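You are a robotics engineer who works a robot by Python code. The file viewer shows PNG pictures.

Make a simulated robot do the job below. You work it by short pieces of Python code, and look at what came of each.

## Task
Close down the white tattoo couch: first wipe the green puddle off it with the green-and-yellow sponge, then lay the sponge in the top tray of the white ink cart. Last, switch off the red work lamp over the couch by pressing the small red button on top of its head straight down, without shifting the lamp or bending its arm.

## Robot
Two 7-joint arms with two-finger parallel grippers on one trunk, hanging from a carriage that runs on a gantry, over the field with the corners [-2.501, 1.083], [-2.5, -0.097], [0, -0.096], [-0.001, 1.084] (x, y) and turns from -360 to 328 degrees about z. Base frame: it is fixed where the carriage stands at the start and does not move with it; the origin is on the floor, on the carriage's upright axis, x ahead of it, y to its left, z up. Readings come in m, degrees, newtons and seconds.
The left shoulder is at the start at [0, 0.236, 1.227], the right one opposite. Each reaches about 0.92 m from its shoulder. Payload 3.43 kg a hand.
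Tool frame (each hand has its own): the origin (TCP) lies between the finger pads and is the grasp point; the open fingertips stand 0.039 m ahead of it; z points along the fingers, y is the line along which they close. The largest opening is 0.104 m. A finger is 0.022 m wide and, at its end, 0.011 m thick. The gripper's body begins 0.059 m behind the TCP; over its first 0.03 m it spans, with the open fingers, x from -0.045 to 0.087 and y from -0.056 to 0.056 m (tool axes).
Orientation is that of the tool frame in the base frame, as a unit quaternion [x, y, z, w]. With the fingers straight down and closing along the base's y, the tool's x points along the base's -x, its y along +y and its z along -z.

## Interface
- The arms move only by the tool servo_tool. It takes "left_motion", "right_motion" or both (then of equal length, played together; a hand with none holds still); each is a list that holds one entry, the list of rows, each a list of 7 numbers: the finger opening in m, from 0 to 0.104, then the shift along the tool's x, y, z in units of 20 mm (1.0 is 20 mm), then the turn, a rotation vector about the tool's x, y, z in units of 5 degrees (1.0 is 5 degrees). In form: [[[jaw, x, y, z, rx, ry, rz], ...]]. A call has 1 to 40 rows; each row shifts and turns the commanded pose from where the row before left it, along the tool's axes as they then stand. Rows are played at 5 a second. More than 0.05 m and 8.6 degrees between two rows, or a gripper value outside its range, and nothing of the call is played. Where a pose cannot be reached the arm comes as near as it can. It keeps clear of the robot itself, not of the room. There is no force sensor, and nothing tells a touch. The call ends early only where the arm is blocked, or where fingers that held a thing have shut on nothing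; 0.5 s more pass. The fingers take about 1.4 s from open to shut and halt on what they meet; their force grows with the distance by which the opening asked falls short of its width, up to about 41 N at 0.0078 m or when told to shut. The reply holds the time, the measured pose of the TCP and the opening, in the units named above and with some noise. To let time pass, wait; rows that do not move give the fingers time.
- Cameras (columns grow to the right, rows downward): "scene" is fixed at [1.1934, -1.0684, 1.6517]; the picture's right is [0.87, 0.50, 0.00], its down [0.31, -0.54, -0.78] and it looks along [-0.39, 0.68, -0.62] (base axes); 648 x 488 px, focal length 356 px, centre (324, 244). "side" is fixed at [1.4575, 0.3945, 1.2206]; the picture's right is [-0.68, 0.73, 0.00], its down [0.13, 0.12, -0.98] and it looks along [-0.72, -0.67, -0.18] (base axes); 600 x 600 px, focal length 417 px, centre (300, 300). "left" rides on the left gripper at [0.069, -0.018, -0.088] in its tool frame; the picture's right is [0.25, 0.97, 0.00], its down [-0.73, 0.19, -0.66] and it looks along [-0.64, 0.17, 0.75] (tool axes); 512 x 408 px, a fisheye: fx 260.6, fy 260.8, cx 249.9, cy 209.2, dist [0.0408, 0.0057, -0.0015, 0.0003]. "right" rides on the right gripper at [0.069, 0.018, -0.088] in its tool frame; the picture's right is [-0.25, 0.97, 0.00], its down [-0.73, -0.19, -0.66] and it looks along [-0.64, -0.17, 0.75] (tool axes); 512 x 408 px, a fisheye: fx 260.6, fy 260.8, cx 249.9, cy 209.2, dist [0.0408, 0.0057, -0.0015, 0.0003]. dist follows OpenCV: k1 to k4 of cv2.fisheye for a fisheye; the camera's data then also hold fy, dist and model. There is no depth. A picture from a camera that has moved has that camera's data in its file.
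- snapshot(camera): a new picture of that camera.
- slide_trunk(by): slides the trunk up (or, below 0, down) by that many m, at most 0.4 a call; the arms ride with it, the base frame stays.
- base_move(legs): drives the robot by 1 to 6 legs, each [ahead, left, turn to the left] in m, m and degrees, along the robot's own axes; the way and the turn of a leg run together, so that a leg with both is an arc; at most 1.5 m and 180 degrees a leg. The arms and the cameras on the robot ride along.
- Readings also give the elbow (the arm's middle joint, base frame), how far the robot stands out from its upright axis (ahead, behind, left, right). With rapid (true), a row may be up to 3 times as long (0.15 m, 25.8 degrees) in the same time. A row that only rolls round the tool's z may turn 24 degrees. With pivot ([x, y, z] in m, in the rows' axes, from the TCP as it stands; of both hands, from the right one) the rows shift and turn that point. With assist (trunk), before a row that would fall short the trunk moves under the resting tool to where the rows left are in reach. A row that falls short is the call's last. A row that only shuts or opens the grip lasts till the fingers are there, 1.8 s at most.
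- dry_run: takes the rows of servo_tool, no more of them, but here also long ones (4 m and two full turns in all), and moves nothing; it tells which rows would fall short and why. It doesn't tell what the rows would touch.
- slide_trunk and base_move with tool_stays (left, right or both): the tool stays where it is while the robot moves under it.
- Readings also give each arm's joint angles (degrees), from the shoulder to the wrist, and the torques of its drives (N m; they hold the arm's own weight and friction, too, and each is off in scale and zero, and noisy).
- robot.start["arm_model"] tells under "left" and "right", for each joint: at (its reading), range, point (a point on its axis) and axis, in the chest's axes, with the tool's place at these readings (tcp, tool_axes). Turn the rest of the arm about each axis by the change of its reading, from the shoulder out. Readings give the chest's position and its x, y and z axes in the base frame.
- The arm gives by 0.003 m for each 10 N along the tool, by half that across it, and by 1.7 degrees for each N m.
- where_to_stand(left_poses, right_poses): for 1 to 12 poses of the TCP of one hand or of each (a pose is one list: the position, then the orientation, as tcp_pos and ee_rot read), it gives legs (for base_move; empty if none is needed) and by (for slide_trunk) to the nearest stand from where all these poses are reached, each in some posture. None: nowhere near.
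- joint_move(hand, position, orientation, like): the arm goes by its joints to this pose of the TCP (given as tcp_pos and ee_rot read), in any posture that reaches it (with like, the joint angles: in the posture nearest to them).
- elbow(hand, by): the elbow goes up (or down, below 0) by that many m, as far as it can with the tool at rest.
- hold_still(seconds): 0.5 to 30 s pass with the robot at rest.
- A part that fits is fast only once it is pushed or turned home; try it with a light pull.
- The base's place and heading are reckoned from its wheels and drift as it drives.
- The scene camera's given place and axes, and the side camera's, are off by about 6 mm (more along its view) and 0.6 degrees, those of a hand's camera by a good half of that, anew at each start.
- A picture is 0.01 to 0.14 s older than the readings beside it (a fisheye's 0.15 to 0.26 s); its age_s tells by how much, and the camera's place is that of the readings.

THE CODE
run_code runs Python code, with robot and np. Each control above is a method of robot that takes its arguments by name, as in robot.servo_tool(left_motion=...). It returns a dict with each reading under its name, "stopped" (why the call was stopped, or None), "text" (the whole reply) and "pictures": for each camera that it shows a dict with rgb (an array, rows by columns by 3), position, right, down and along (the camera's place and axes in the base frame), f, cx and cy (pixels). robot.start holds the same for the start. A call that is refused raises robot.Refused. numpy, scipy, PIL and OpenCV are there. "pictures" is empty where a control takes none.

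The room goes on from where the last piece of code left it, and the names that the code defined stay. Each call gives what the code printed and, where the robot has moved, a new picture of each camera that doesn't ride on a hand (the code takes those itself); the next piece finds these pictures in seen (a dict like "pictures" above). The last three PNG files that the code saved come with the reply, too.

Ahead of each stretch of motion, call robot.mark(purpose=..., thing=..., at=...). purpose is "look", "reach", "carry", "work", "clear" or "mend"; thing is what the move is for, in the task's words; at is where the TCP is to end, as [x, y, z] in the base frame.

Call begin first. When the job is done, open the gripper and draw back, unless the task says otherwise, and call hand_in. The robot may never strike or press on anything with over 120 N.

Request:
begin()

```text
The code runs in /workdir/runs/start0.
clock: 0.0
left_tcp_pos: [0.4554, 0.1367, 0.9994]
left_ee_rot: [0.0, 1.0, 0.0, -0.001]
left_gripper_width: 0.1041
left_joint angles: [-12.1, -17.9, 93.9, 42.1, 105.8, 163.9, 117.9]
left_joint torques: [-0.38, 14.43, 16.64, 8.84, -0.07, -0.15, 0.05]
left_elbow: [0.1173, 0.2119, 1.071]
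right_tcp_pos: [0.4641, -0.295, 0.9993]
right_ee_rot: [0.0, 1.0, 0.0, 0.0]
right_gripper_width: 0.1039
right_joint angles: [7.3, -17.6, 93.6, 42.0, 105.8, 163.9, 98.5]
right_joint torques: [-0.32, 18.01, 24.11, 11.35, -0.06, -0.12, 0.1]
right_elbow: [0.1175, -0.2516, 1.0714]
trunk travel left (down, up): [-0.24, 0.4]
robot x, y, heading: [-0.0001, 0.0019, -0.1]
stands out: [0.518, 0.124, 0.32, 0.361]
chest position: [0.0002, -0.0012, 1.2269]
chest axes: [[1.0, 0.0, 0.0], [0.0, 1.0, 0.0], [0.0, 0.0, 1.0]]
at 0 s; pictures: scene, side
```

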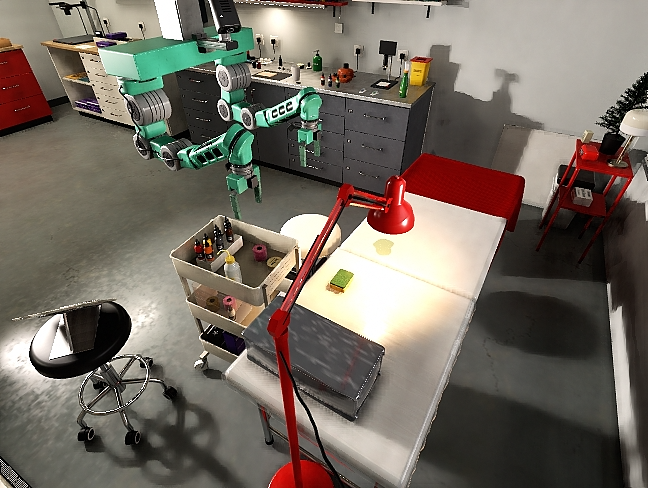

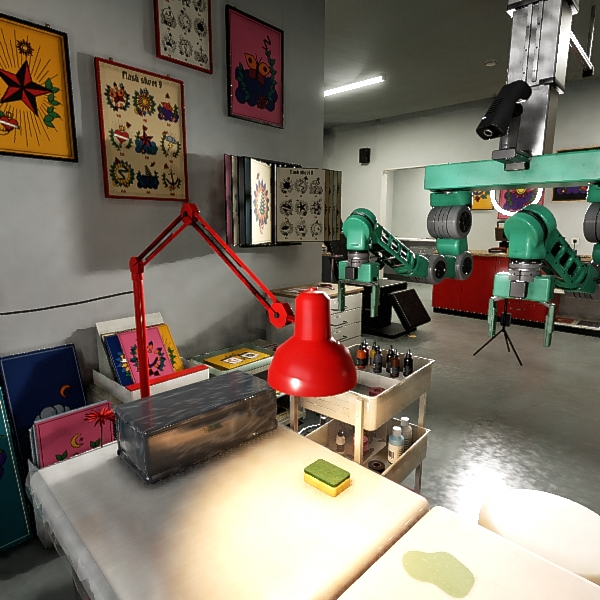

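```python
from PIL import Image
import cv2, json
print(robot.start.keys())
print(robot.start['arm_model'])
P={}
for c in ['scene','side','left','right']:
    r=robot.snapshot(camera=c)
    P[c]=r['pictures'][c]
    print(c,{k:v for k,v in P[c].items() if k!='rgb'})
def crop(p,box,s,name):
    im=Image.fromarray(np.asarray(p['rgb']).astype(np.uint8)).crop(box)
    im=im.resize((im.width*s,im.height*s),Image.BICUBIC); im.save(name)
crop(P['scene'],(160,160,480,400),4,'a.png')
crop(P['side'],(240,260,560,600),3,'b.png')
Image.fromarray(np.hstack([P['left']['rgb'],P['right']['rgb']]).astype(np.uint8)).resize((2048,816),Image.BICUBIC).save('c.png')
```

```text
dict_keys(['stopped', 'text', 'clock', 'left_tcp_pos', 'left_ee_rot', 'left_gripper_width', 'left_joint angles', 'left_joint torques', 'left_elbow', 'right_tcp_pos', 'right_ee_rot', 'right_gripper_width', 'right_joint angles', 'right_joint torques', 'right_elbow', 'trunk travel left (down, up)', 'robot x, y, heading', 'stands out', 'chest position', 'chest axes', 'pictures', 'arm_model'])
{'left': {'at': [-12.11, -17.93, 93.91, 42.07, 105.82, 163.86, 117.93], 'range': [[-107.0, 107.0], [-66.0, 124.0], [-26.0, 95.0], [2.0, 147.0], [-164.0, 164.0], [-164.0, 164.0], [-172.0, 172.0]], 'point': [[0.0, 0.2359, 0.1028], [0.0, 0.2359, 0.0], [-0.0487, 0.2463, -0.1538], [0.1136, 0.2115, -0.1566], [0.2348, 0.1855, -0.1331], [0.4558, 0.1381, -0.0127], [0.4558, 0.1381, -0.0827]], 'axis': [[0.0, 0.0, 1.0], [-0.2097, -0.9778, 0.0], [-0.2097, -0.9778, 0.0], [-0.2097, -0.9778, 0.0], [-0.863, 0.1851, -0.4702], [-0.7651, 0.4056, 0.5001], [-0.0001, 0.0, 1.0]], 'slides': [False, False, False, False, False, False, False], 'tcp': [0.4559, 0.1381, -0.2271], 'tool_axes': [[-1.0, 0.0, -0.0001], [0.0, 1.0, 0.0], [0.0001, 0.0, -1.0]]}, 'right': {'at':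 [7.33, -17.56, 93.63, 41.98, 105.82, 163.86, 98.5], 'range': [[-107.0, 107.0], [-66.0, 124.0], [-26.0, 95.0], [2.0, 147.0], [-164.0, 164.0], [-164.0, 164.0], [-172.0, 172.0]], 'point': [[0.0, -0.2359, 0.1028], [0.0, -0.2359, 0.0], [-0.0484, -0.2297, -0.1541], [0.1162, -0.2509, -0.1567], [0.2392, -0.2667, -0.1331], [0.4634, -0.2955, -0.0127], [0.4634, -0.2955, -0.0827]], 'axis': [[0.0, 0.0, -1.0], [-0.1275, -0.9918, 0.0], [-0.1275, -0.9918, 0.0], [-0.1275, -0.9918, 0.0], [0.8754, -0.1125, 0.4702], [0.8564, 0.1279, -0.5001], [0.0, 0.0, -1.0]], 'slides': [False, False, False, False, False, False, False], 'tcp': [0.4634, -0.2955, -0.2272], 'tool_axes': [[-1.0, 0.0, 0.0], [0.0, 1.0, 0.0], [0.0, 0.0, -1.0]]}}
scene {'position': array([ 1.1934, -1.0684,  1.6517]), 'right': array([0.8685, 0.4958, 0.    ]), 'down': array([ 0.3098, -0.5427, -0.7807]), 'along': array([-0.387,  0.678, -0.625]), 'f': 355.8, 'cx': 324.0, 'cy': 244.0, 'age_s': 0.038}
side {'position': array([1.4575, 0.3945, 1.2206]), 'right': array([-0.6812,  0.7321,  0.    ]), 'down': array([ 0.1302,  0.1212, -0.984 ]), 'along': array([-0.7204, -0.6704, -0.1779]), 'f': 417.2, 'cx': 300.0, 'cy': 300.0, 'age_s': 0.043}
left {'position': array([0.3877, 0.1193, 1.0876]), 'right': array([-2.521e-01,  9.677e-01, -8.000e-04]), 'down': array([0.7289, 0.1904, 0.6576]), 'along': array([ 0.6365,  0.1651, -0.7534]), 'f': 260.6, 'cx': 249.9, 'cy': 209.2, 'fy': 260.8, 'dist': array([ 0.0408,  0.0057, -0.0015,  0.0003]), 'model': 'fisheye', 'age_s': 0.2}
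right {'position': array([ 0.3946, -0.2771,  1.0875]), 'right': array([2.512e-01, 9.679e-01, 1.000e-04]), 'down': array([ 0.7298, -0.1895,  0.6569]), 'along': array([ 0.6358, -0.165 , -0.754 ]), 'f': 260.6, 'cx': 249.9, 'cy': 209.2, 'fy': 260.8, 'dist': array([ 0.0408,  0.0057, -0.0015,  0.0003]), 'model': 'fisheye', 'age_s': 0.197}
at 0 s; pictures: a.png, b.png
```

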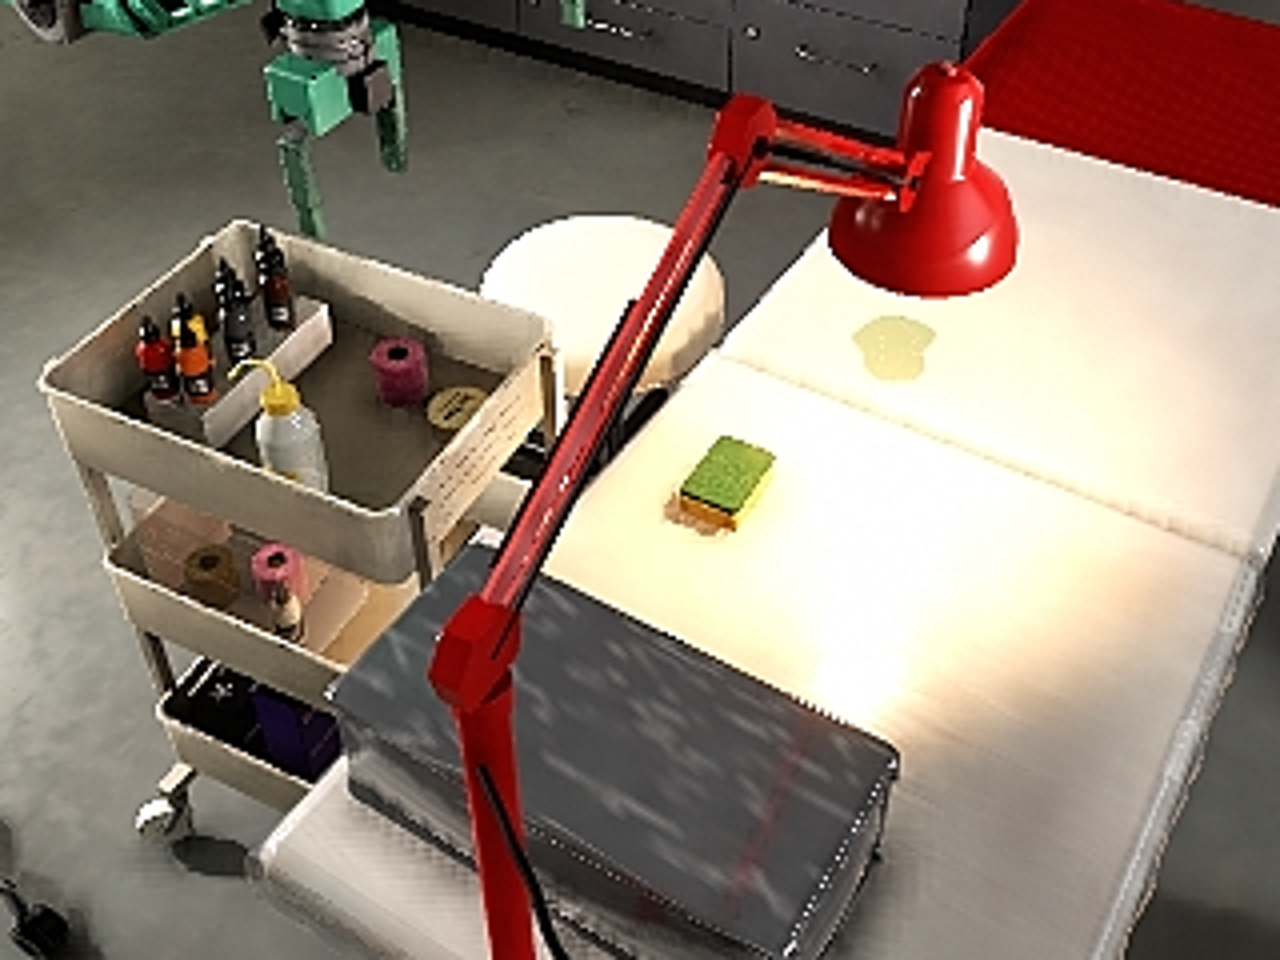

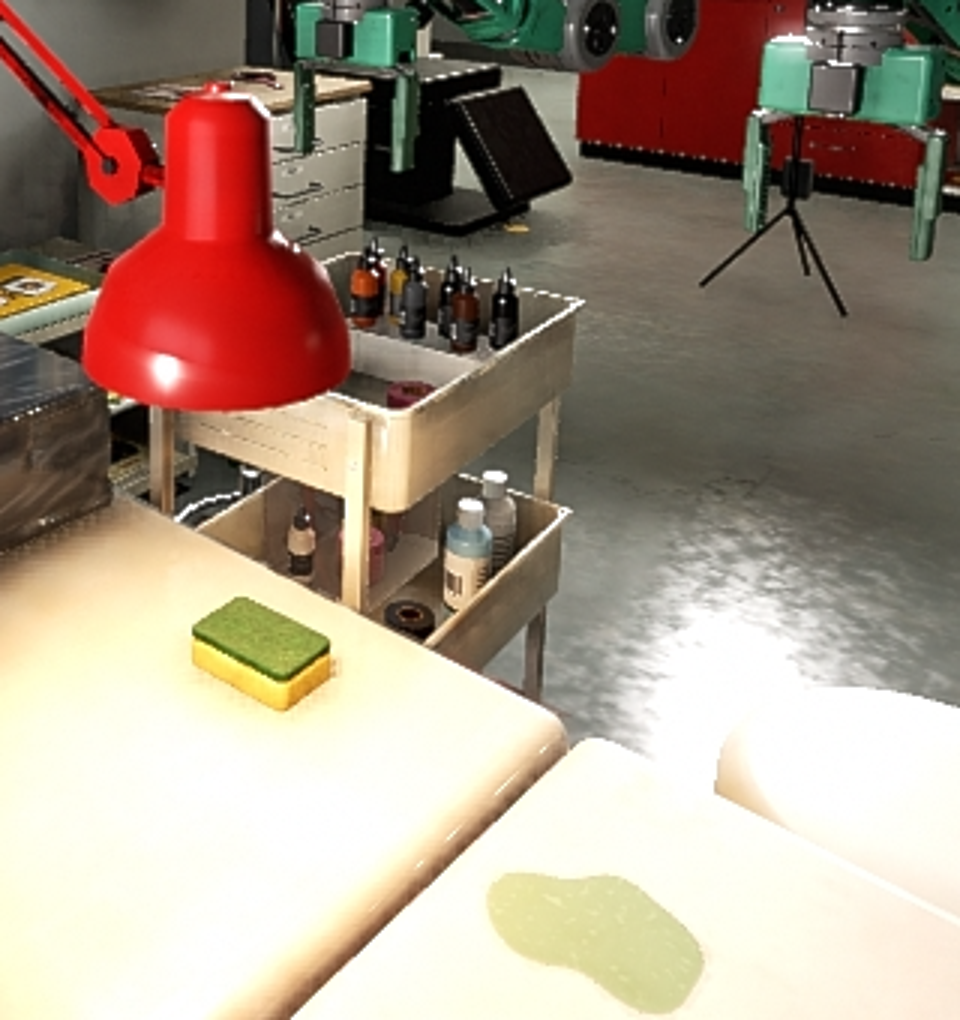

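View /workdir/runs/start0/c.png

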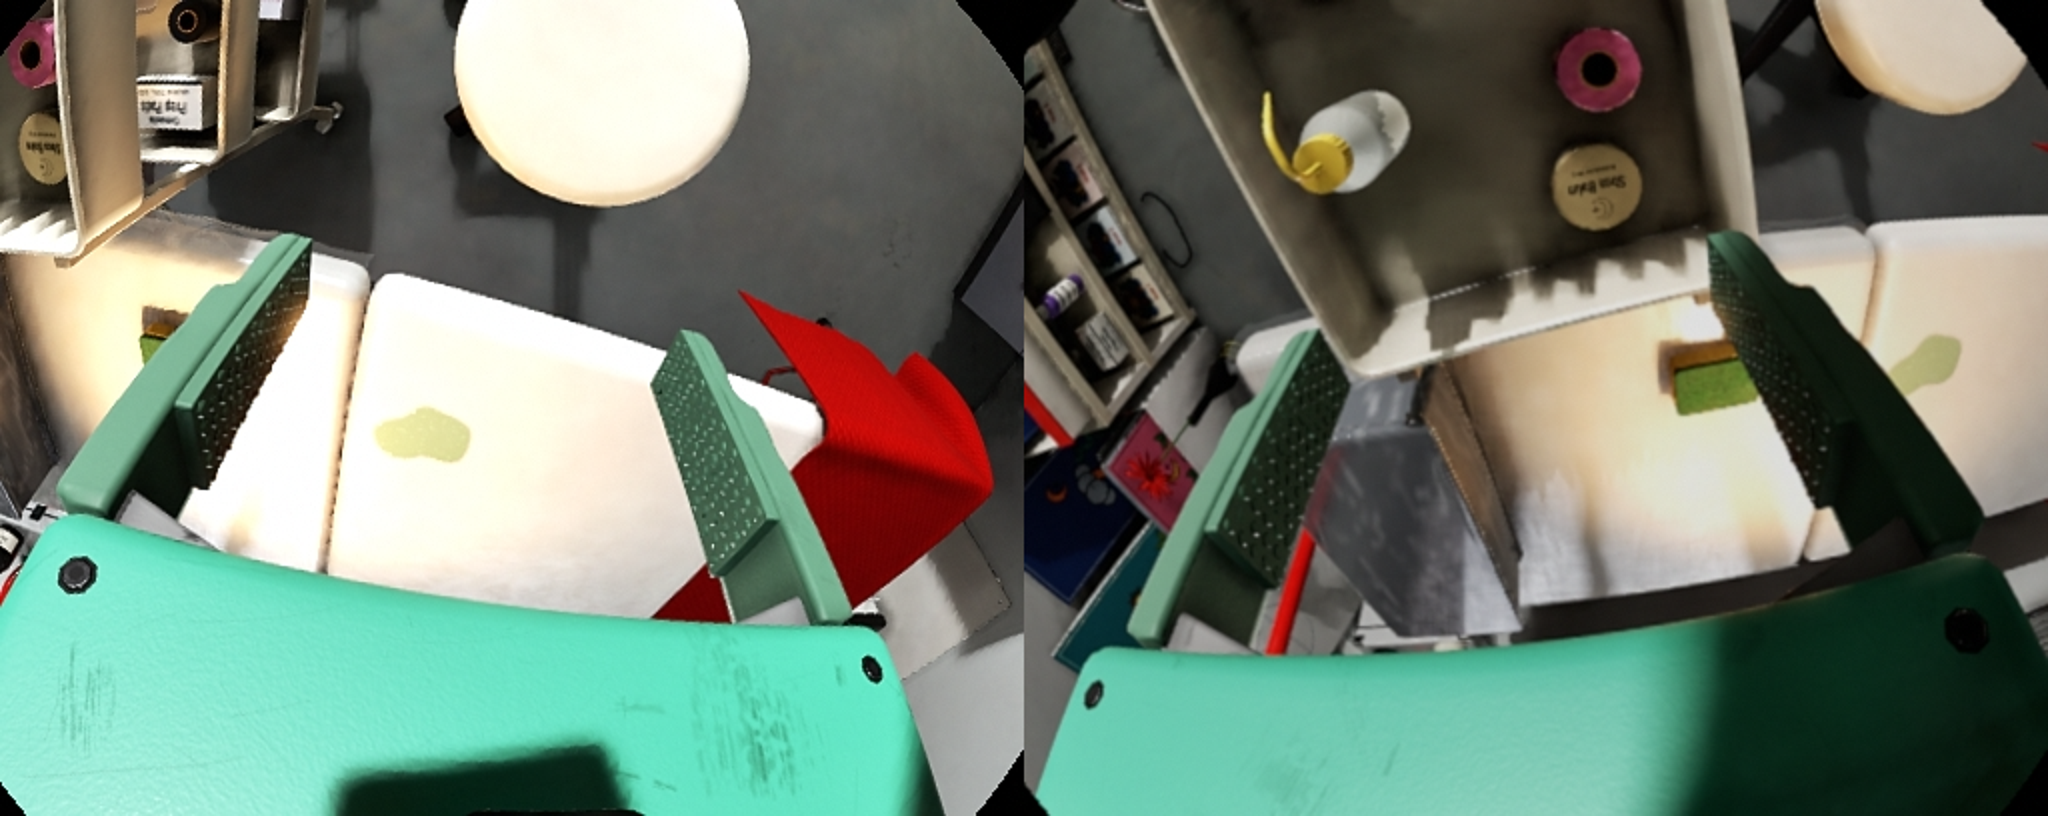

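```python
from scipy.spatial.transform import Rotation as Rot
from PIL import ImageDraw
def ray(p,u,v):
    if p.get('model')=='fisheye':
        K=np.array([[p['f'],0,p['cx']],[0,p['fy'],p['cy']],[0,0,1]])
        x=(u-p['cx'])/p['f']; y=(v-p['cy'])/p['fy']; td=np.hypot(x,y); k=p['dist']; t=td
        for i in range(20): t=td/(1+k[0]*t**2+k[1]*t**4+k[2]*t**6+k[3]*t**8)
        d=np.array([x/td*np.sin(t),y/td*np.sin(t),np.cos(t)])
    else:
        d=np.array([(u-p['cx'])/p['f'],(v-p['cy'])/p['f'],1])
    d=d[0]*np.array(p['right'])+d[1]*np.array(p['down'])+d[2]*np.array(p['along'])
    return np.array(p['position']),d/np.linalg.norm(d)
def proj(p,X):
    d=np.array(X)-p['position']; x,y,z=d@p['right'],d@p['down'],d@p['along']
    if p.get('model')=='fisheye':
        r=np.hypot(x,y); t=np.arctan2(r,z); k=p['dist']; td=t*(1+k[0]*t**2+k[1]*t**4+k[2]*t**6+k[3]*t**8)
        return np.array([p['cx']+p['f']*td*x/r,p['cy']+p['fy']*td*y/r])
    return np.array([p['cx']+p['f']*x/z,p['cy']+p['f']*y/z])
def tri(*obs):
    A=np.zeros((3,3));b=np.zeros(3)
    for p,u,v in obs:
        o,d=ray(p,u,v);M=np.eye(3)-np.outer(d,d);A+=M;b+=M@o
    X=np.linalg.solve(A,b)
    return X.round(4),[(proj(p,X)-[u,v]).round(1).tolist() for p,u,v in obs]
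def onz(p,u,v,z):
    o,d=ray(p,u,v);return (o+d*(z-o[2])/d[2]).round(4)
def zoom(p,box,s,name=None,step=10,pts=None):
    im=Image.fromarray(np.asarray(p['rgb']).astype(np.uint8)).crop(box)
    im=im.resize((im.width*s,im.height*s),Image.BICUBIC); d=ImageDraw.Draw(im)
    for u in range((box[0]//step+1)*step,box[2],step):
        x=(u-box[0]+.5)*s; d.line([x,0,x,8],fill='blue'); d.text((x+2,8),str(u),fill='blue')
    for v in range((box[1]//step+1)*step,box[3],step):
        y=(v-box[1]+.5)*s; d.line([0,y,8,y],fill='blue'); d.text((10,y-5),str(v),fill='blue')
    for X in (pts or []):
        u,v=proj(p,X); x=(u-box[0]+.5)*s;y=(v-box[1]+.5)*s; d.ellipse([x-3,y-3,x+3,y+3],outline='cyan')
    if name: im.save(name)
    return im
def pair(ims,name):
    W=sum(i.width for i in ims);H=max(i.height for i in ims);o=Image.new('RGB',(W,H));x=0
    for i in ims:o.paste(i,(x,0));x+=i.width
    o.save(name)
pair([zoom(P['scene'],(315,255,375,305),10),zoom(P['side'],(295,450,360,505),10)],'a.png')
pair([zoom(P['scene'],(360,165,425,240),10),zoom(P['side'],(280,275,345,350),10)],'b.png')
pair([zoom(P['scene'],(355,220,415,275),10),zoom(P['side'],(395,540,485,600),7)],'c.png')
```

```text
at 0 s; pictures: a.png, b.png, c.png
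```

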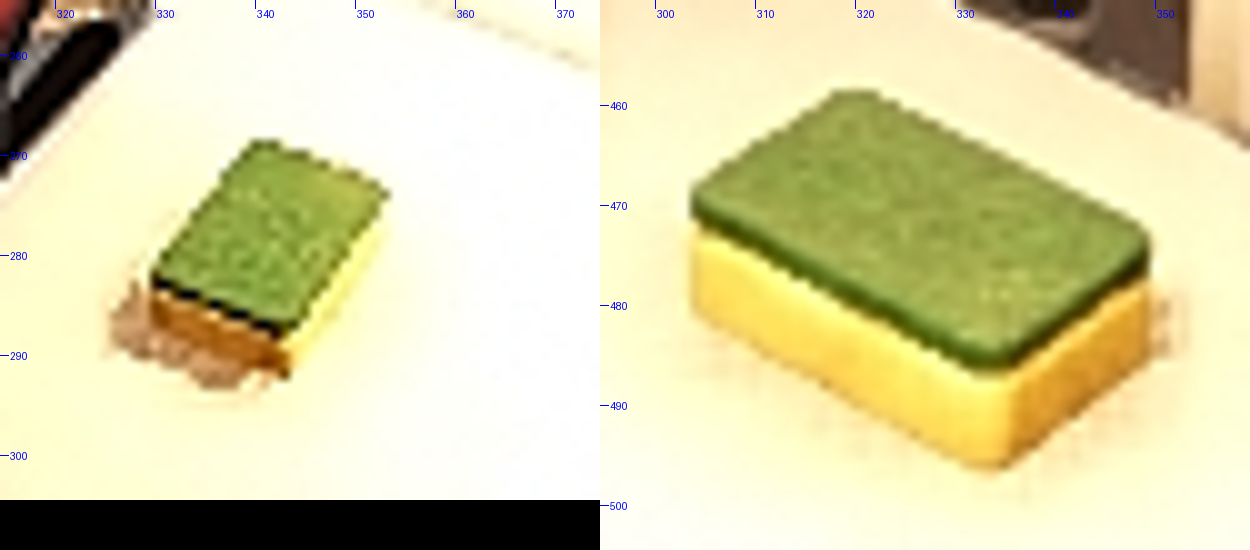

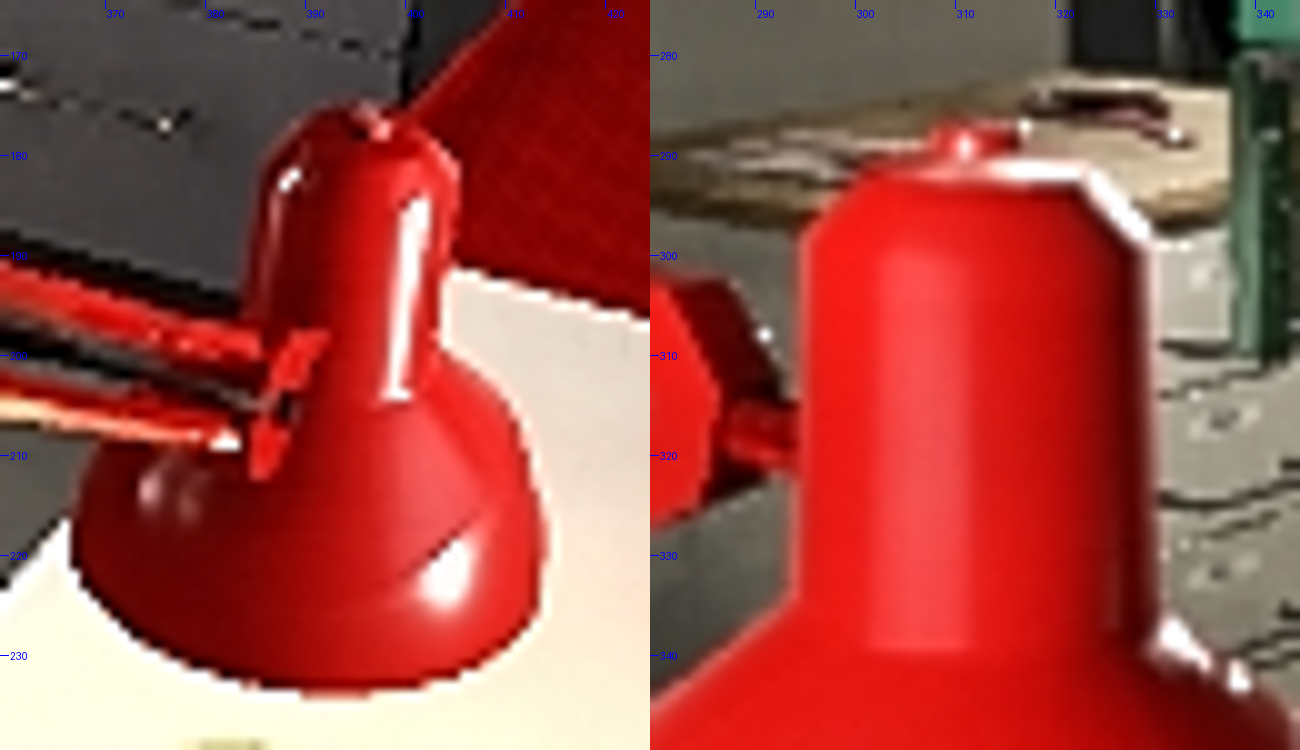

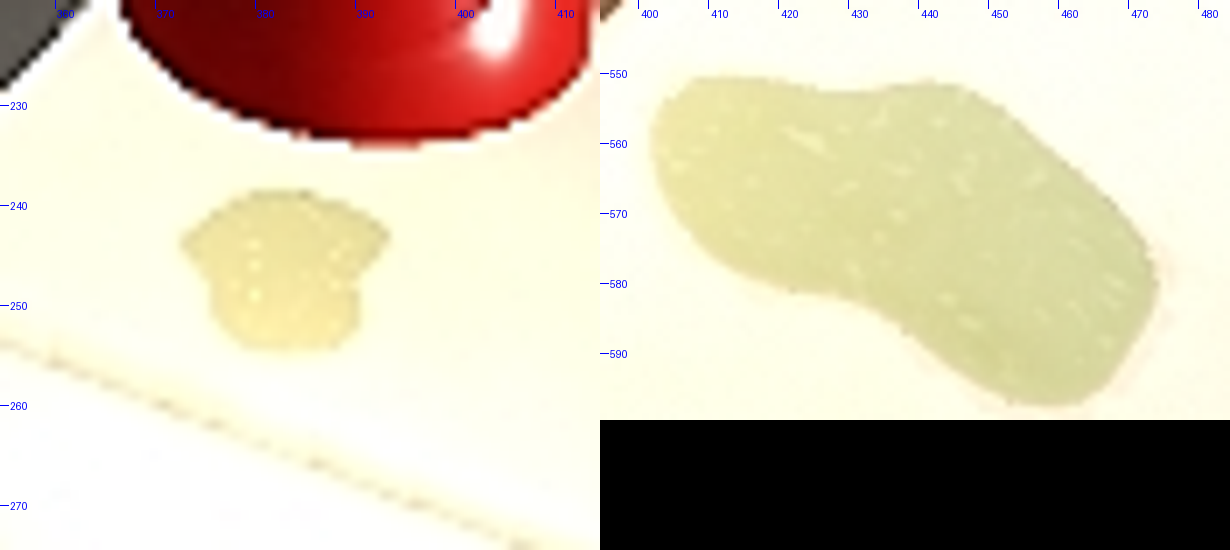

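```python
S,D,L,R=P['scene'],P['side'],P['left'],P['right']
# sponge top corners
cs=[((329.3,281.7),(319.5,457.3)),((343.5,287.3),(302.3,468.7)),((353.7,273.3),(333.5,485.5)),((340,268),(350.7,473))]
for a,b in cs: print(tri((S,*a),(D,*b)))
print('bottom',tri((S,343,292.5),(D,303,481)))
print('button',tri((S,396.3,176),(D,311.5,287.3)))
print('puddle',tri((S,383,246),(D,439,572),(L,211,217.5)))
print('shade rim',tri((S,390.5,219),(D,312,381)))
print('lamp elbow',tri((S,346,192),(D,189,212)))
print('lamp shoulder',tri((S,279,322),(D,137,265)))
print('lamp wrist',tri((S,387,205),(D,280,314)))
pair([zoom(L,(55,140,115,200),10),zoom(R,(305,155,380,220),9)],'a.png')
pair([zoom(L,(175,190,245,245),9),zoom(R,(420,150,485,210),9)],'b.png')
pair([zoom(S,(165,205,310,320),5,step=20),zoom(D,(280,330,440,440),4,step=20)],'c.png')
```

```text
(array([ 0.7309, -0.205 ,  0.6673]), [[1.5, 2.7], [3.4, -3.6]])
(array([ 0.7931, -0.2038,  0.6664]), [[1.7, 2.9], [3.9, -4.0]])
(array([ 0.7916, -0.1127,  0.6643]), [[1.6, 2.7], [3.9, -4.2]])
(array([ 0.729 , -0.1126,  0.6648]), [[1.4, 2.6], [3.4, -3.9]])
bottom (array([ 0.7918, -0.2022,  0.6351]), [[1.8, 2.9], [4.1, -4.1]])
button (array([ 0.8979, -0.092 ,  1.1169]), [[0.6, 2.7], [2.5, -3.9]])
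puddle (array([0.8182, 0.1403, 0.6335]), [[1.8, 3.0], [2.5, -8.9], [2.2, -0.3]])
shade rim (array([ 0.8999, -0.0831,  0.9456]), [[1.5, 3.3], [4.4, -5.2]])
lamp elbow (array([ 0.9059, -0.466 ,  1.2546]), [[0.7, 2.9], [1.4, -2.3]])
lamp shoulder (array([ 0.9086, -0.7358,  1.1122]), [[1.4, 2.6], [1.6, -1.2]])
lamp wrist (array([ 0.9046, -0.1671,  1.0561]), [[0.7, 2.1], [2.1, -2.7]])
at 0 s; pictures: a.png, b.png, c.png
```

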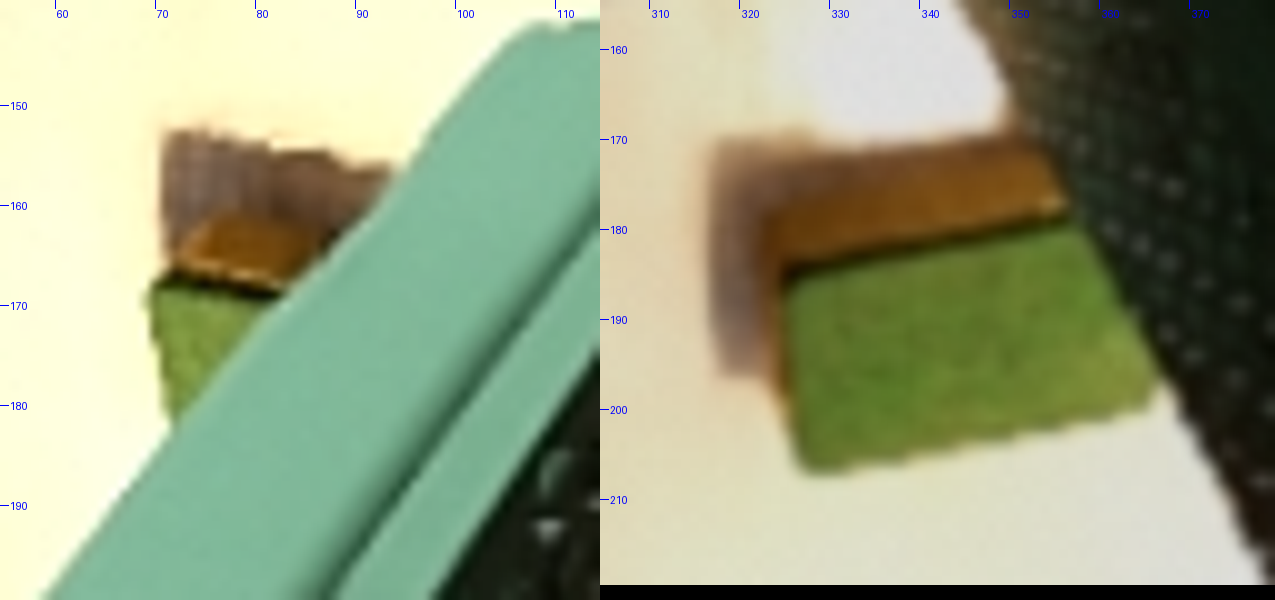

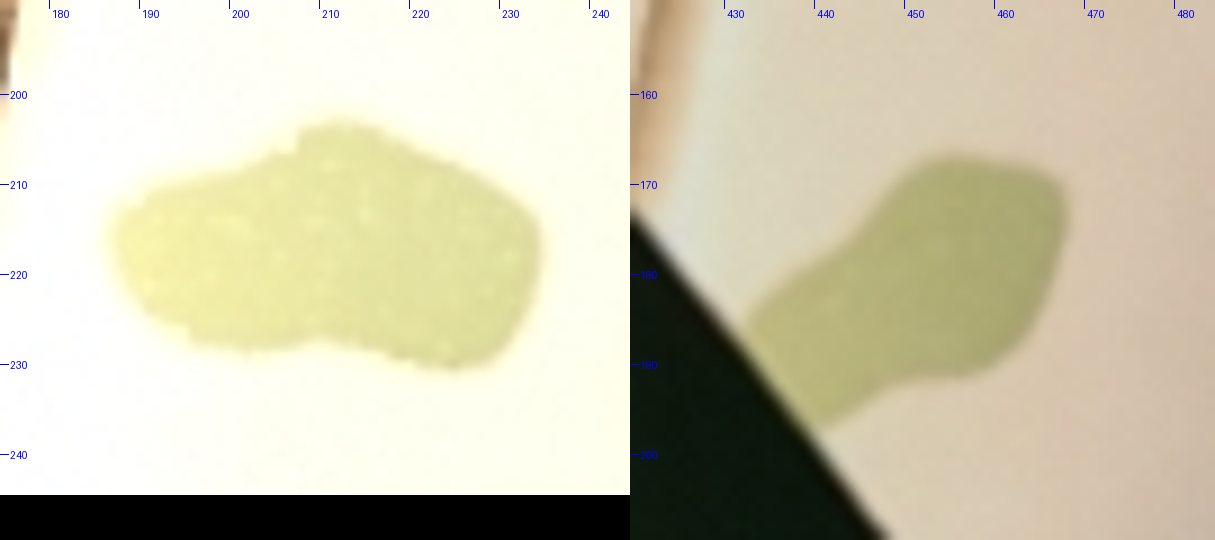

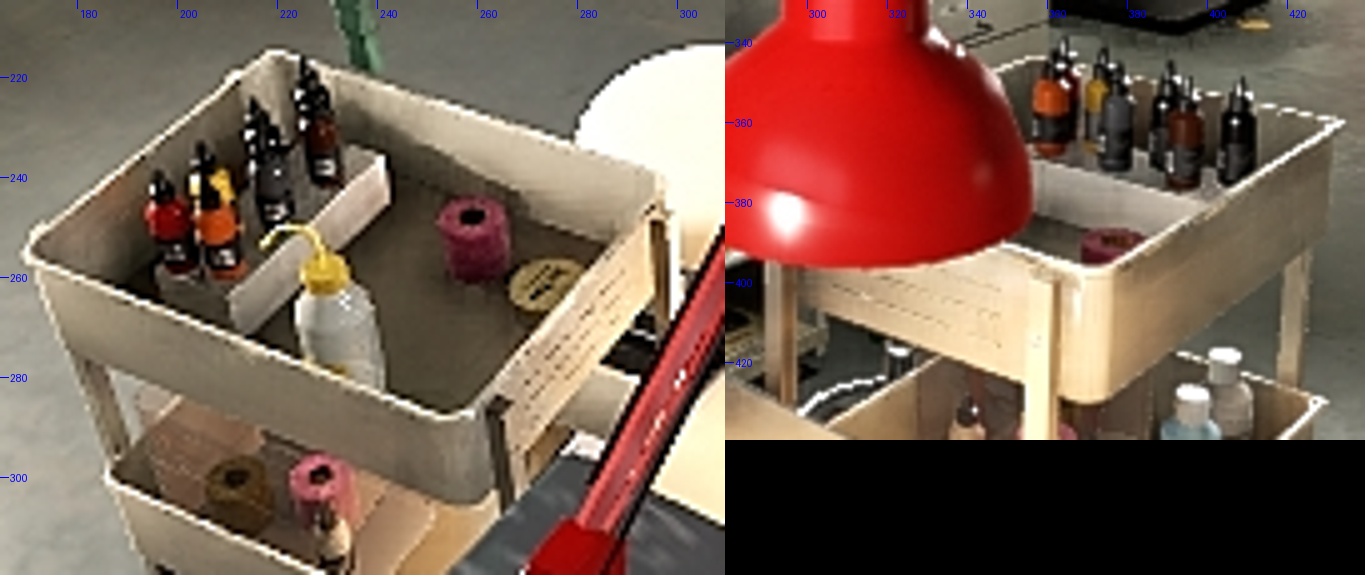

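```python
st=robot.start
def tips(st,h):
    p=np.array(st[h+'_tcp_pos']);Rm=Rot.from_quat(st[h+'_ee_rot']).as_matrix();w=st[h+'_gripper_width']
    return [p+Rm@np.array([0,s*(w/2+.0055),.039]) for s in(-1,1)]
T=tips(st,'left')+tips(st,'right')
for t in T: print(t,proj(S,t),proj(D,t))
pair([zoom(S,(220,160,275,230),11,pts=T),zoom(S,(285,115,335,180),11,pts=T)],'a.png')
pair([zoom(D,(330,250,390,330),9,pts=T),zoom(D,(478,260,565,360),8,pts=T)],'b.png')
pair([zoom(L,(0,0,400,300),2,step=50,pts=T[:2]),zoom(R,(40,0,440,300),2,step=50,pts=T[2:])],'c.png')
```

```text
[0.455322   0.07915    0.96040008] [306.85736132 169.84595217] [492.40943172 337.19134234]
[0.455322   0.19425    0.96040008] [320.6090465  159.40091213] [547.81307752 346.81984918]
[ 0.4641  -0.35245  0.9603 ] [241.43052805 221.84521284] [342.90653082 311.98172165]
[ 0.4641  -0.23755  0.9603 ] [262.32883059 205.83147422] [375.29235735 317.66016953]
at 0 s; pictures: a.png, b.png, c.png
```

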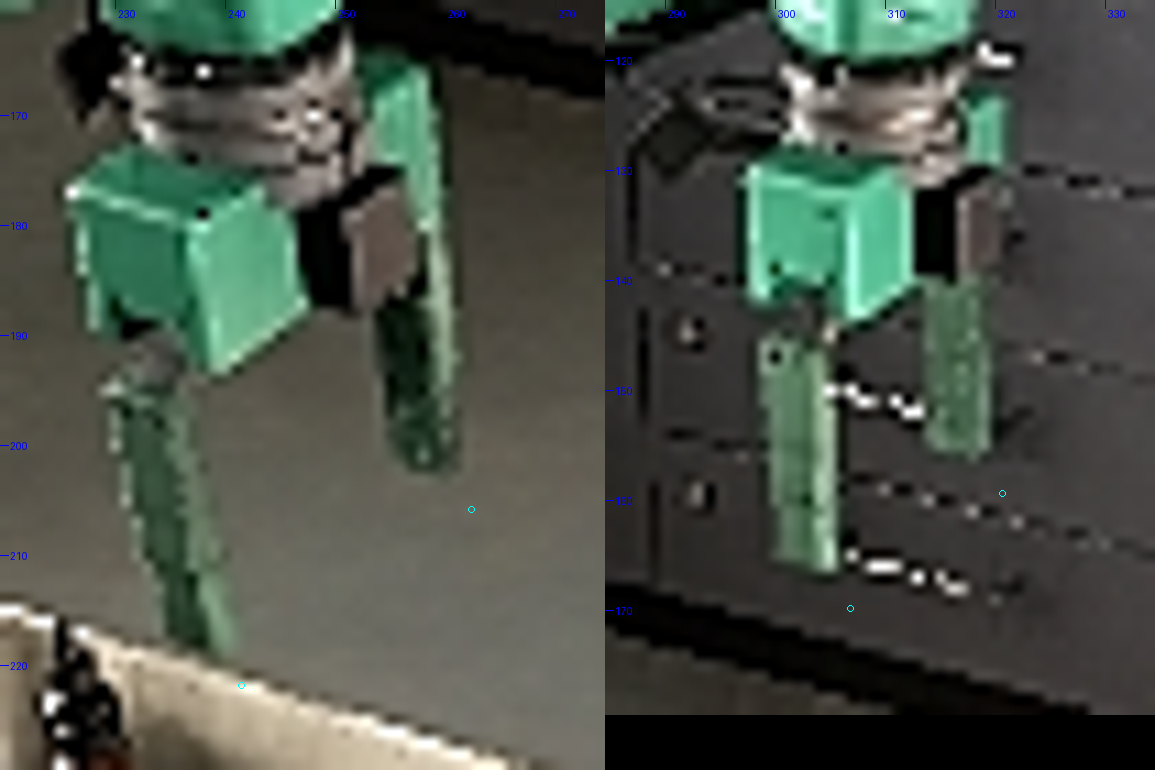

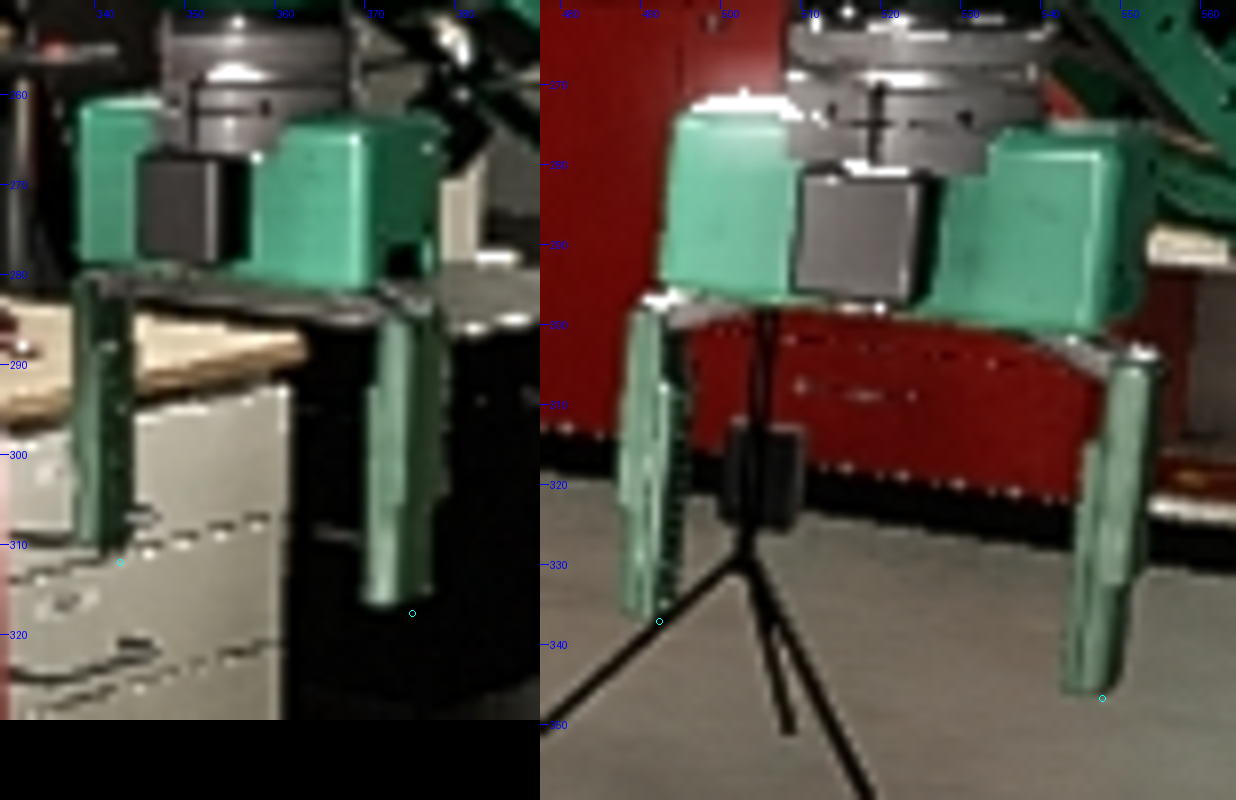

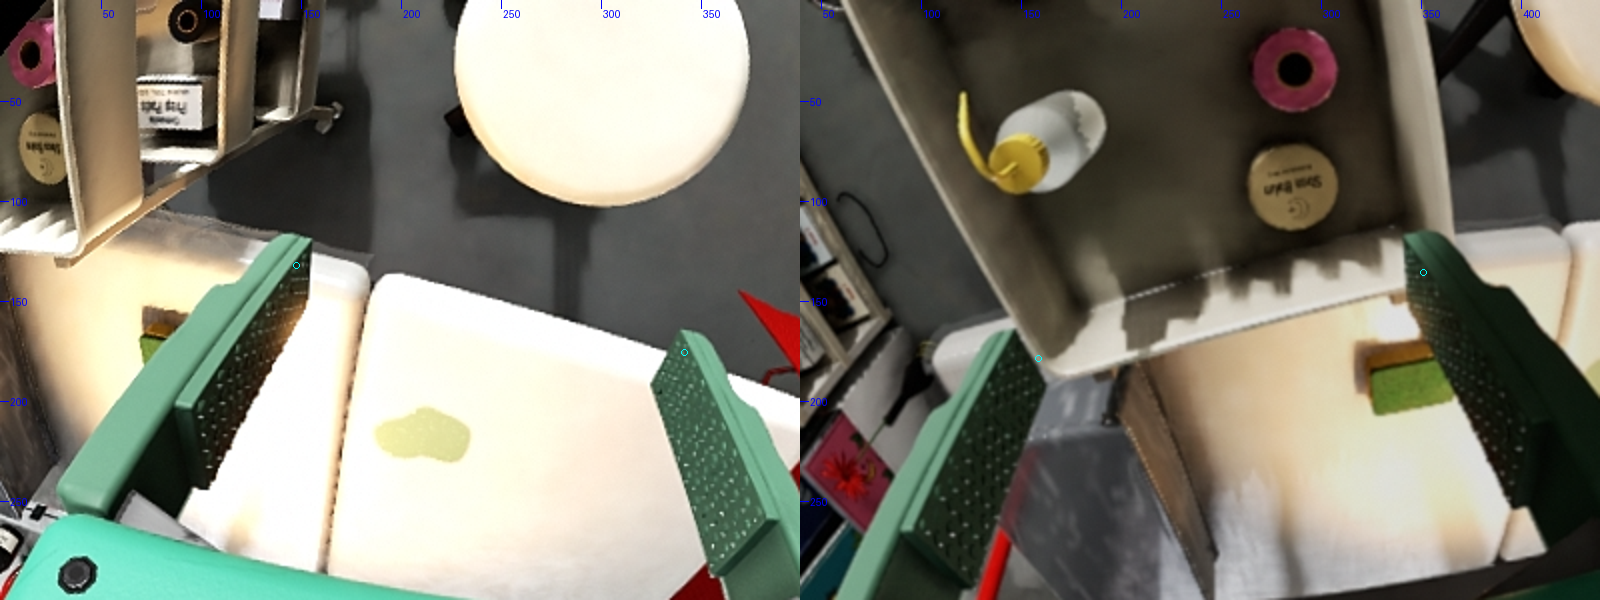

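```python
def padc(st,h):
    p=np.array(st[h+'_tcp_pos']);Rm=Rot.from_quat(st[h+'_ee_rot']).as_matrix();w=st[h+'_gripper_width']
    return [p+Rm@np.array([sx*.011,s*(w/2),.039]) for s in(-1,1) for sx in (1,-1)]
pair([zoom(L,(125,105,200,175),8,pts=padc(st,'left')),zoom(L,(310,150,380,220),8,pts=padc(st,'left'))],'a.png')
pair([zoom(R,(120,150,190,220),8,pts=padc(st,'right')),zoom(R,(320,100,390,170),8,pts=padc(st,'right'))],'b.png')
pair([zoom(L,(0,0,80,140),5),zoom(R,(240,0,380,140),5)],'c.png')
```

```text
at 0 s; pictures: a.png, b.png, c.png
```

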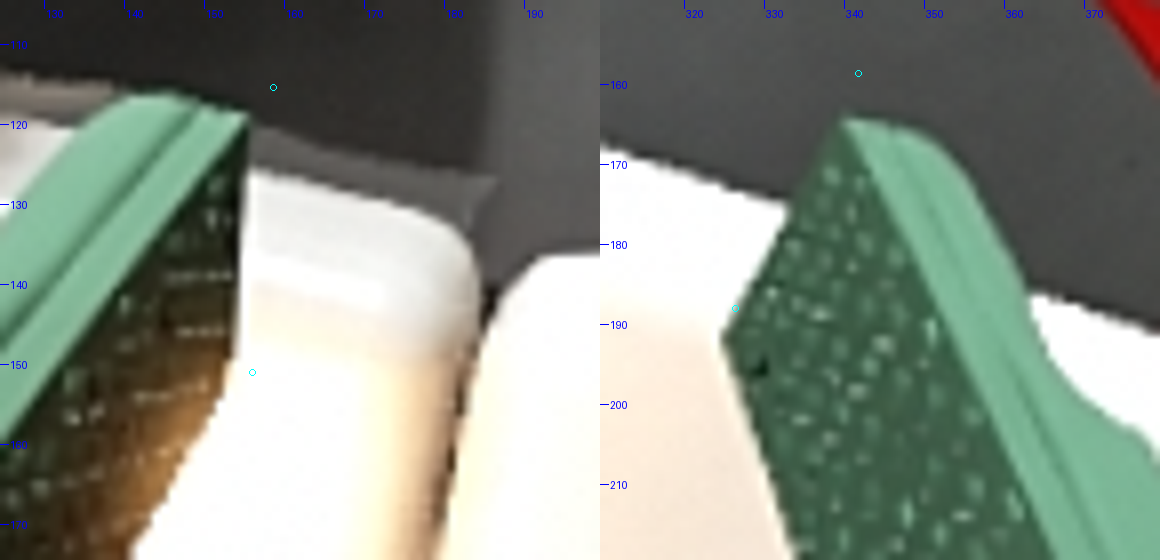

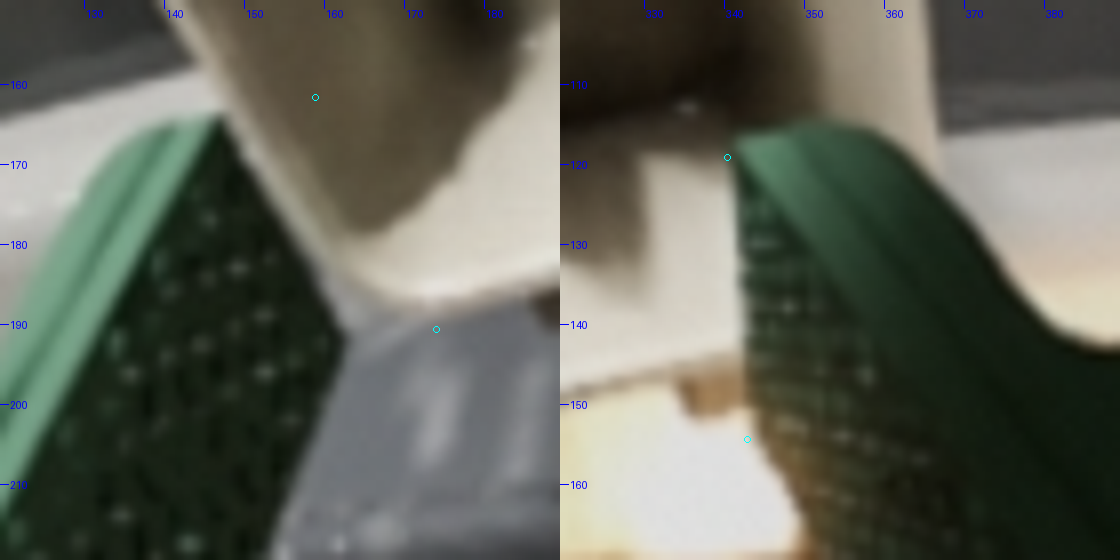

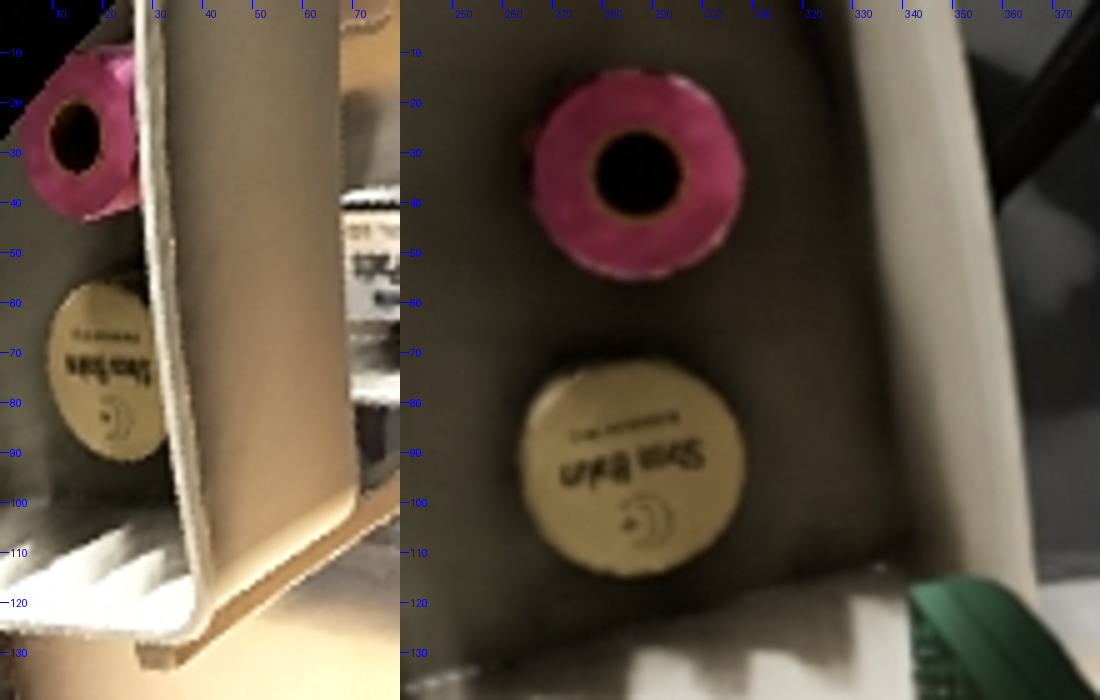

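```python
from scipy.optimize import least_squares
for c in P: P[c]['name']=c
CN=['scene','side','left','right']
def corr(p,x):
    M=np.array([p['right'],p['down'],p['along']]).T
    U,_,Vt=np.linalg.svd(M);M=U@Vt
    M2=M@Rot.from_rotvec(x[3:]).as_matrix()
    q=dict(p);q['position']=np.array(p['position'])+M@x[:3];q['right'],q['down'],q['along']=M2.T
    return q
known=[(S,T[0],(302.7,166)),(S,T[1],(316.5,155.5)),(S,T[2],(237.5,218)),(S,T[3],(258,202)),
 (D,T[0],(491.3,336)),(D,T[1],(546.3,345.7)),(D,T[2],(341.2,310.5)),(D,T[3],(373.7,316.2))]
def padc(st,h,hw=.0102):
    p=np.array(st[h+'_tcp_pos']);Rm=Rot.from_quat(st[h+'_ee_rot']).as_matrix();w=st[h+'_gripper_width']
    return [p+Rm@np.array([sx*hw,s*(w/2),.039]) for s in(-1,1) for sx in (1,-1)]
# the hand camera's place comes from its own readings: make the known points from the nominal mount
def pad_from_cam(p,h,w,hw=.0102):
    s=-1 if h=='left' else 1
    q=robot.start
    Mt=MT[h]; M=np.array([p['right'],p['down'],p['along']]).T; Rm=M@Mt.T
    o=np.array(p['position'])-Rm@np.array([.069,s*.018,-.088])
    return [o+Rm@np.array([sx*hw,sy*(w/2),.039]) for sy in(-1,1) for sx in (1,-1)]
Rd=np.diag([-1.,1,-1])
MT={'right':Rd.T@np.array([R['right'],R['down'],R['along']]).T}
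MT['left']=np.diag([1,-1,1])@MT['right']@np.diag([-1,1,1])
print(MT)
pl=pad_from_cam(L,'left',.104);pr=pad_from_cam(R,'right',.104)
known+=[(L,pl[0],(155.5,118.7)),(L,pl[1],(153.7,151.5)),(L,pl[2],(339.8,164)),(L,pl[3],(324.5,191.7)),
 (R,pr[0],(147.3,163.7)),(R,pr[1],(163.2,192)),(R,pr[2],(341,116.3)),(R,pr[3],(343.2,151))]
shared={
 'sp0':[(S,329.3,281.7),(D,319.5,457.3),(R,324.7,186),(L,68.7,168)],
 'sp1':[(S,343.5,287.3),(D,302.3,468.7),(R,326.5,207.7)],
 'sp2':[(S,353.7,273.3),(D,333.5,485.5),(R,366.5,199.5)],
 'sp3':[(S,340,268),(D,350.7,473)],
 'btn':[(S,396.3,176),(D,311.5,287.3)],
 'tape':[(S,259,247.8),(L,14.5,26.7),(R,287.2,34.2),(D,377,388.5)],
 'tin':[(S,274.5,261.5),(L,22.5,73.8),(R,286,93)],
}
def ba():
    keys=list(shared)
    X0=np.concatenate([np.zeros(24)]+[tri(*shared[k])[0] for k in keys])
    def res(x):
        C={c:x[6*i:6*i+6] for i,c in enumerate(CN)};r=[]
        for c in CN:
            s=1 if c in('scene','side') else .6
            r+=list(C[c]/(s*np.array([.005,.005,.01,.008,.008,.008])))
        for p,X,uv in known: r+=list((proj(corr(p,C[p['name']]),X)-uv)/(.7 if p['name'] in CN[:2] else 1.))
        for j,k in enumerate(keys):
            for p,u,v in shared[k]: r+=list((proj(corr(p,C[p['name']]),x[24+3*j:27+3*j])-[u,v])/.7)
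        return np.array(r)
    s=least_squares(res,X0,x_scale=.01)
    cov=np.linalg.inv(s.jac.T@s.jac)
    C={c:s.x[6*i:6*i+6] for i,c in enumerate(CN)}
    for c in CN: print(c,(C[c][:3]*1000).round(1),np.degrees(C[c][3:]).round(2))
    pts={k:s.x[24+3*j:27+3*j] for j,k in enumerate(keys)}
    for j,k in enumerate(keys): print(k,pts[k].round(4),(np.sqrt(np.diag(cov))[24+3*j:27+3*j]*1000).round(1))
    print('res',s.fun[24:].round(1))
    return C,pts
C,pts=ba()
def cc(p): return corr(p,C[p['name']])
S2,D2,L2,R2=[cc(p) for p in (S,D,L,R)]
print('sponge bottom',tri((S2,343,292.5),(D2,303,481)))
print('puddle',tri((S2,383,246),(D2,439,572),(L2,211,217.5)))
print('shade rim',tri((S2,390.5,219),(D2,312,381)))
print('lamp elbow',tri((S2,346,192),(D2,189,212)))
print('lamp wrist',tri((S2,387,205),(D2,280,314)))
print('cart corner',tri((S2,297,241),(D2,371,396.5),(L2,38.5,126)))
print('cart corner2',tri((S2,219,215),(D2,434,360)))
print('cart corner3',tri((S2,258,288),(R2,168,187)))
print('wash cap',tri((S2,229.5,257),(R2,146,83)))
print('wash tip',tri((S2,217,253.5),(R2,121.5,46)))
print('ink', tri((S2,225,216),(D2,409,348)))
```

```text
{'right': array([[-2.512e-01, -7.298e-01, -6.358e-01],
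       [ 9.679e-01, -1.895e-01, -1.650e-01],
       [-1.000e-04, -6.569e-01,  7.540e-01]]), 'left': array([[ 2.512e-01, -7.298e-01, -6.358e-01],
       [ 9.679e-01,  1.895e-01,  1.650e-01],
       [ 1.000e-04, -6.569e-01,  7.540e-01]])}
scene [ 2.7  3.7 -2.7] [-0.53  0.45  0.43]
side [1.  0.6 5.2] [-0.24  0.22 -0.21]
left [ 1.6 -0.2  1.9] [ 0.16  0.07 -0.52]
right [ 2.8 -2.2  9.3] [-0.17  0.12  0.29]
sp0 [ 0.7366 -0.2029  0.6578] [1.7 1.5 1.9]
sp1 [ 0.7986 -0.2025  0.656 ] [2.  1.7 2. ]
sp2 [ 0.7987 -0.11    0.6556] [2.  1.8 2. ]
sp3 [ 0.7365 -0.1097  0.6564] [2.8 2.2 2.6]
btn [ 0.9085 -0.0837  1.108 ] [2.7 2.6 1.8]
tape [ 0.4309 -0.2349  0.7316] [1.1 1.1 1.7]
tin [ 0.5158 -0.2501  0.7042] [1.3 1.2 2.2]
res [ 0.2 -0.3  0.  -0.3  0.1  0.1  0.6 -0.  -0.6 -0.1  0.   0.1 -0.2 -0.4
 -0.2 -0.3  0.3  0.4 -0.3  0.8 -0.2 -0.5  0.6 -0.9  0.2 -0.5  0.1 -0.5
 -0.3  0.   0.1  0.6 -0.3  0.3 -0.1 -0.3  0.2  0.4  0.4 -0.4 -0.2  0.7
  0.1 -0.1  0.3  0.1 -0.  -0.1  0.3  0.1 -0.3  0.2 -0.1 -0.2 -0.1  0.1
  0.   0.   0.  -0.  -0.2 -0.2 -0.5  0.4 -0.2 -0.1  0.9  1.   0.1  0.3
 -0.2 -0.   0.2 -0.1]
sponge bottom (array([ 0.7978, -0.2001,  0.6256]), [[0.1, 0.2], [0.3, -0.3]])
puddle (array([0.8268, 0.1423, 0.6244]), [[-0.1, 0.4], [-1.6, -1.7], [1.7, 0.3]])
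shade rim (array([ 0.909 , -0.0784,  0.9378]), [[0.2, 0.5], [0.6, -0.7]])
lamp elbow (array([ 0.9102, -0.4545,  1.2431]), [[0.1, 0.5], [0.3, -0.5]])
lamp wrist (array([ 0.9133, -0.1599,  1.0473]), [[-0.3, -0.7], [-0.8, 1.0]])
cart corner (array([ 0.5734, -0.166 ,  0.7733]), [[0.4, -0.0], [0.2, 0.3], [-1.0, -0.6]])
cart corner2 (array([ 0.1797, -0.1789,  0.7737]), [[-0.0, -0.1], [-0.1, 0.1]])
cart corner3 (array([ 0.5893, -0.4475,  0.7711]), [[-1.1, 0.3], [2.4, 1.0]])
wash cap (array([ 0.4314, -0.3961,  0.8054]), [[-0.3, -0.0], [0.8, 0.4]])
wash tip (array([ 0.383 , -0.4049,  0.8082]), [[0.2, 0.0], [-0.5, -0.2]])
ink (array([ 0.2666, -0.2256,  0.8251]), [[0.0, 0.1], [0.1, -0.1]])
at 0 s; pictures: none, as the robot has not moved
```

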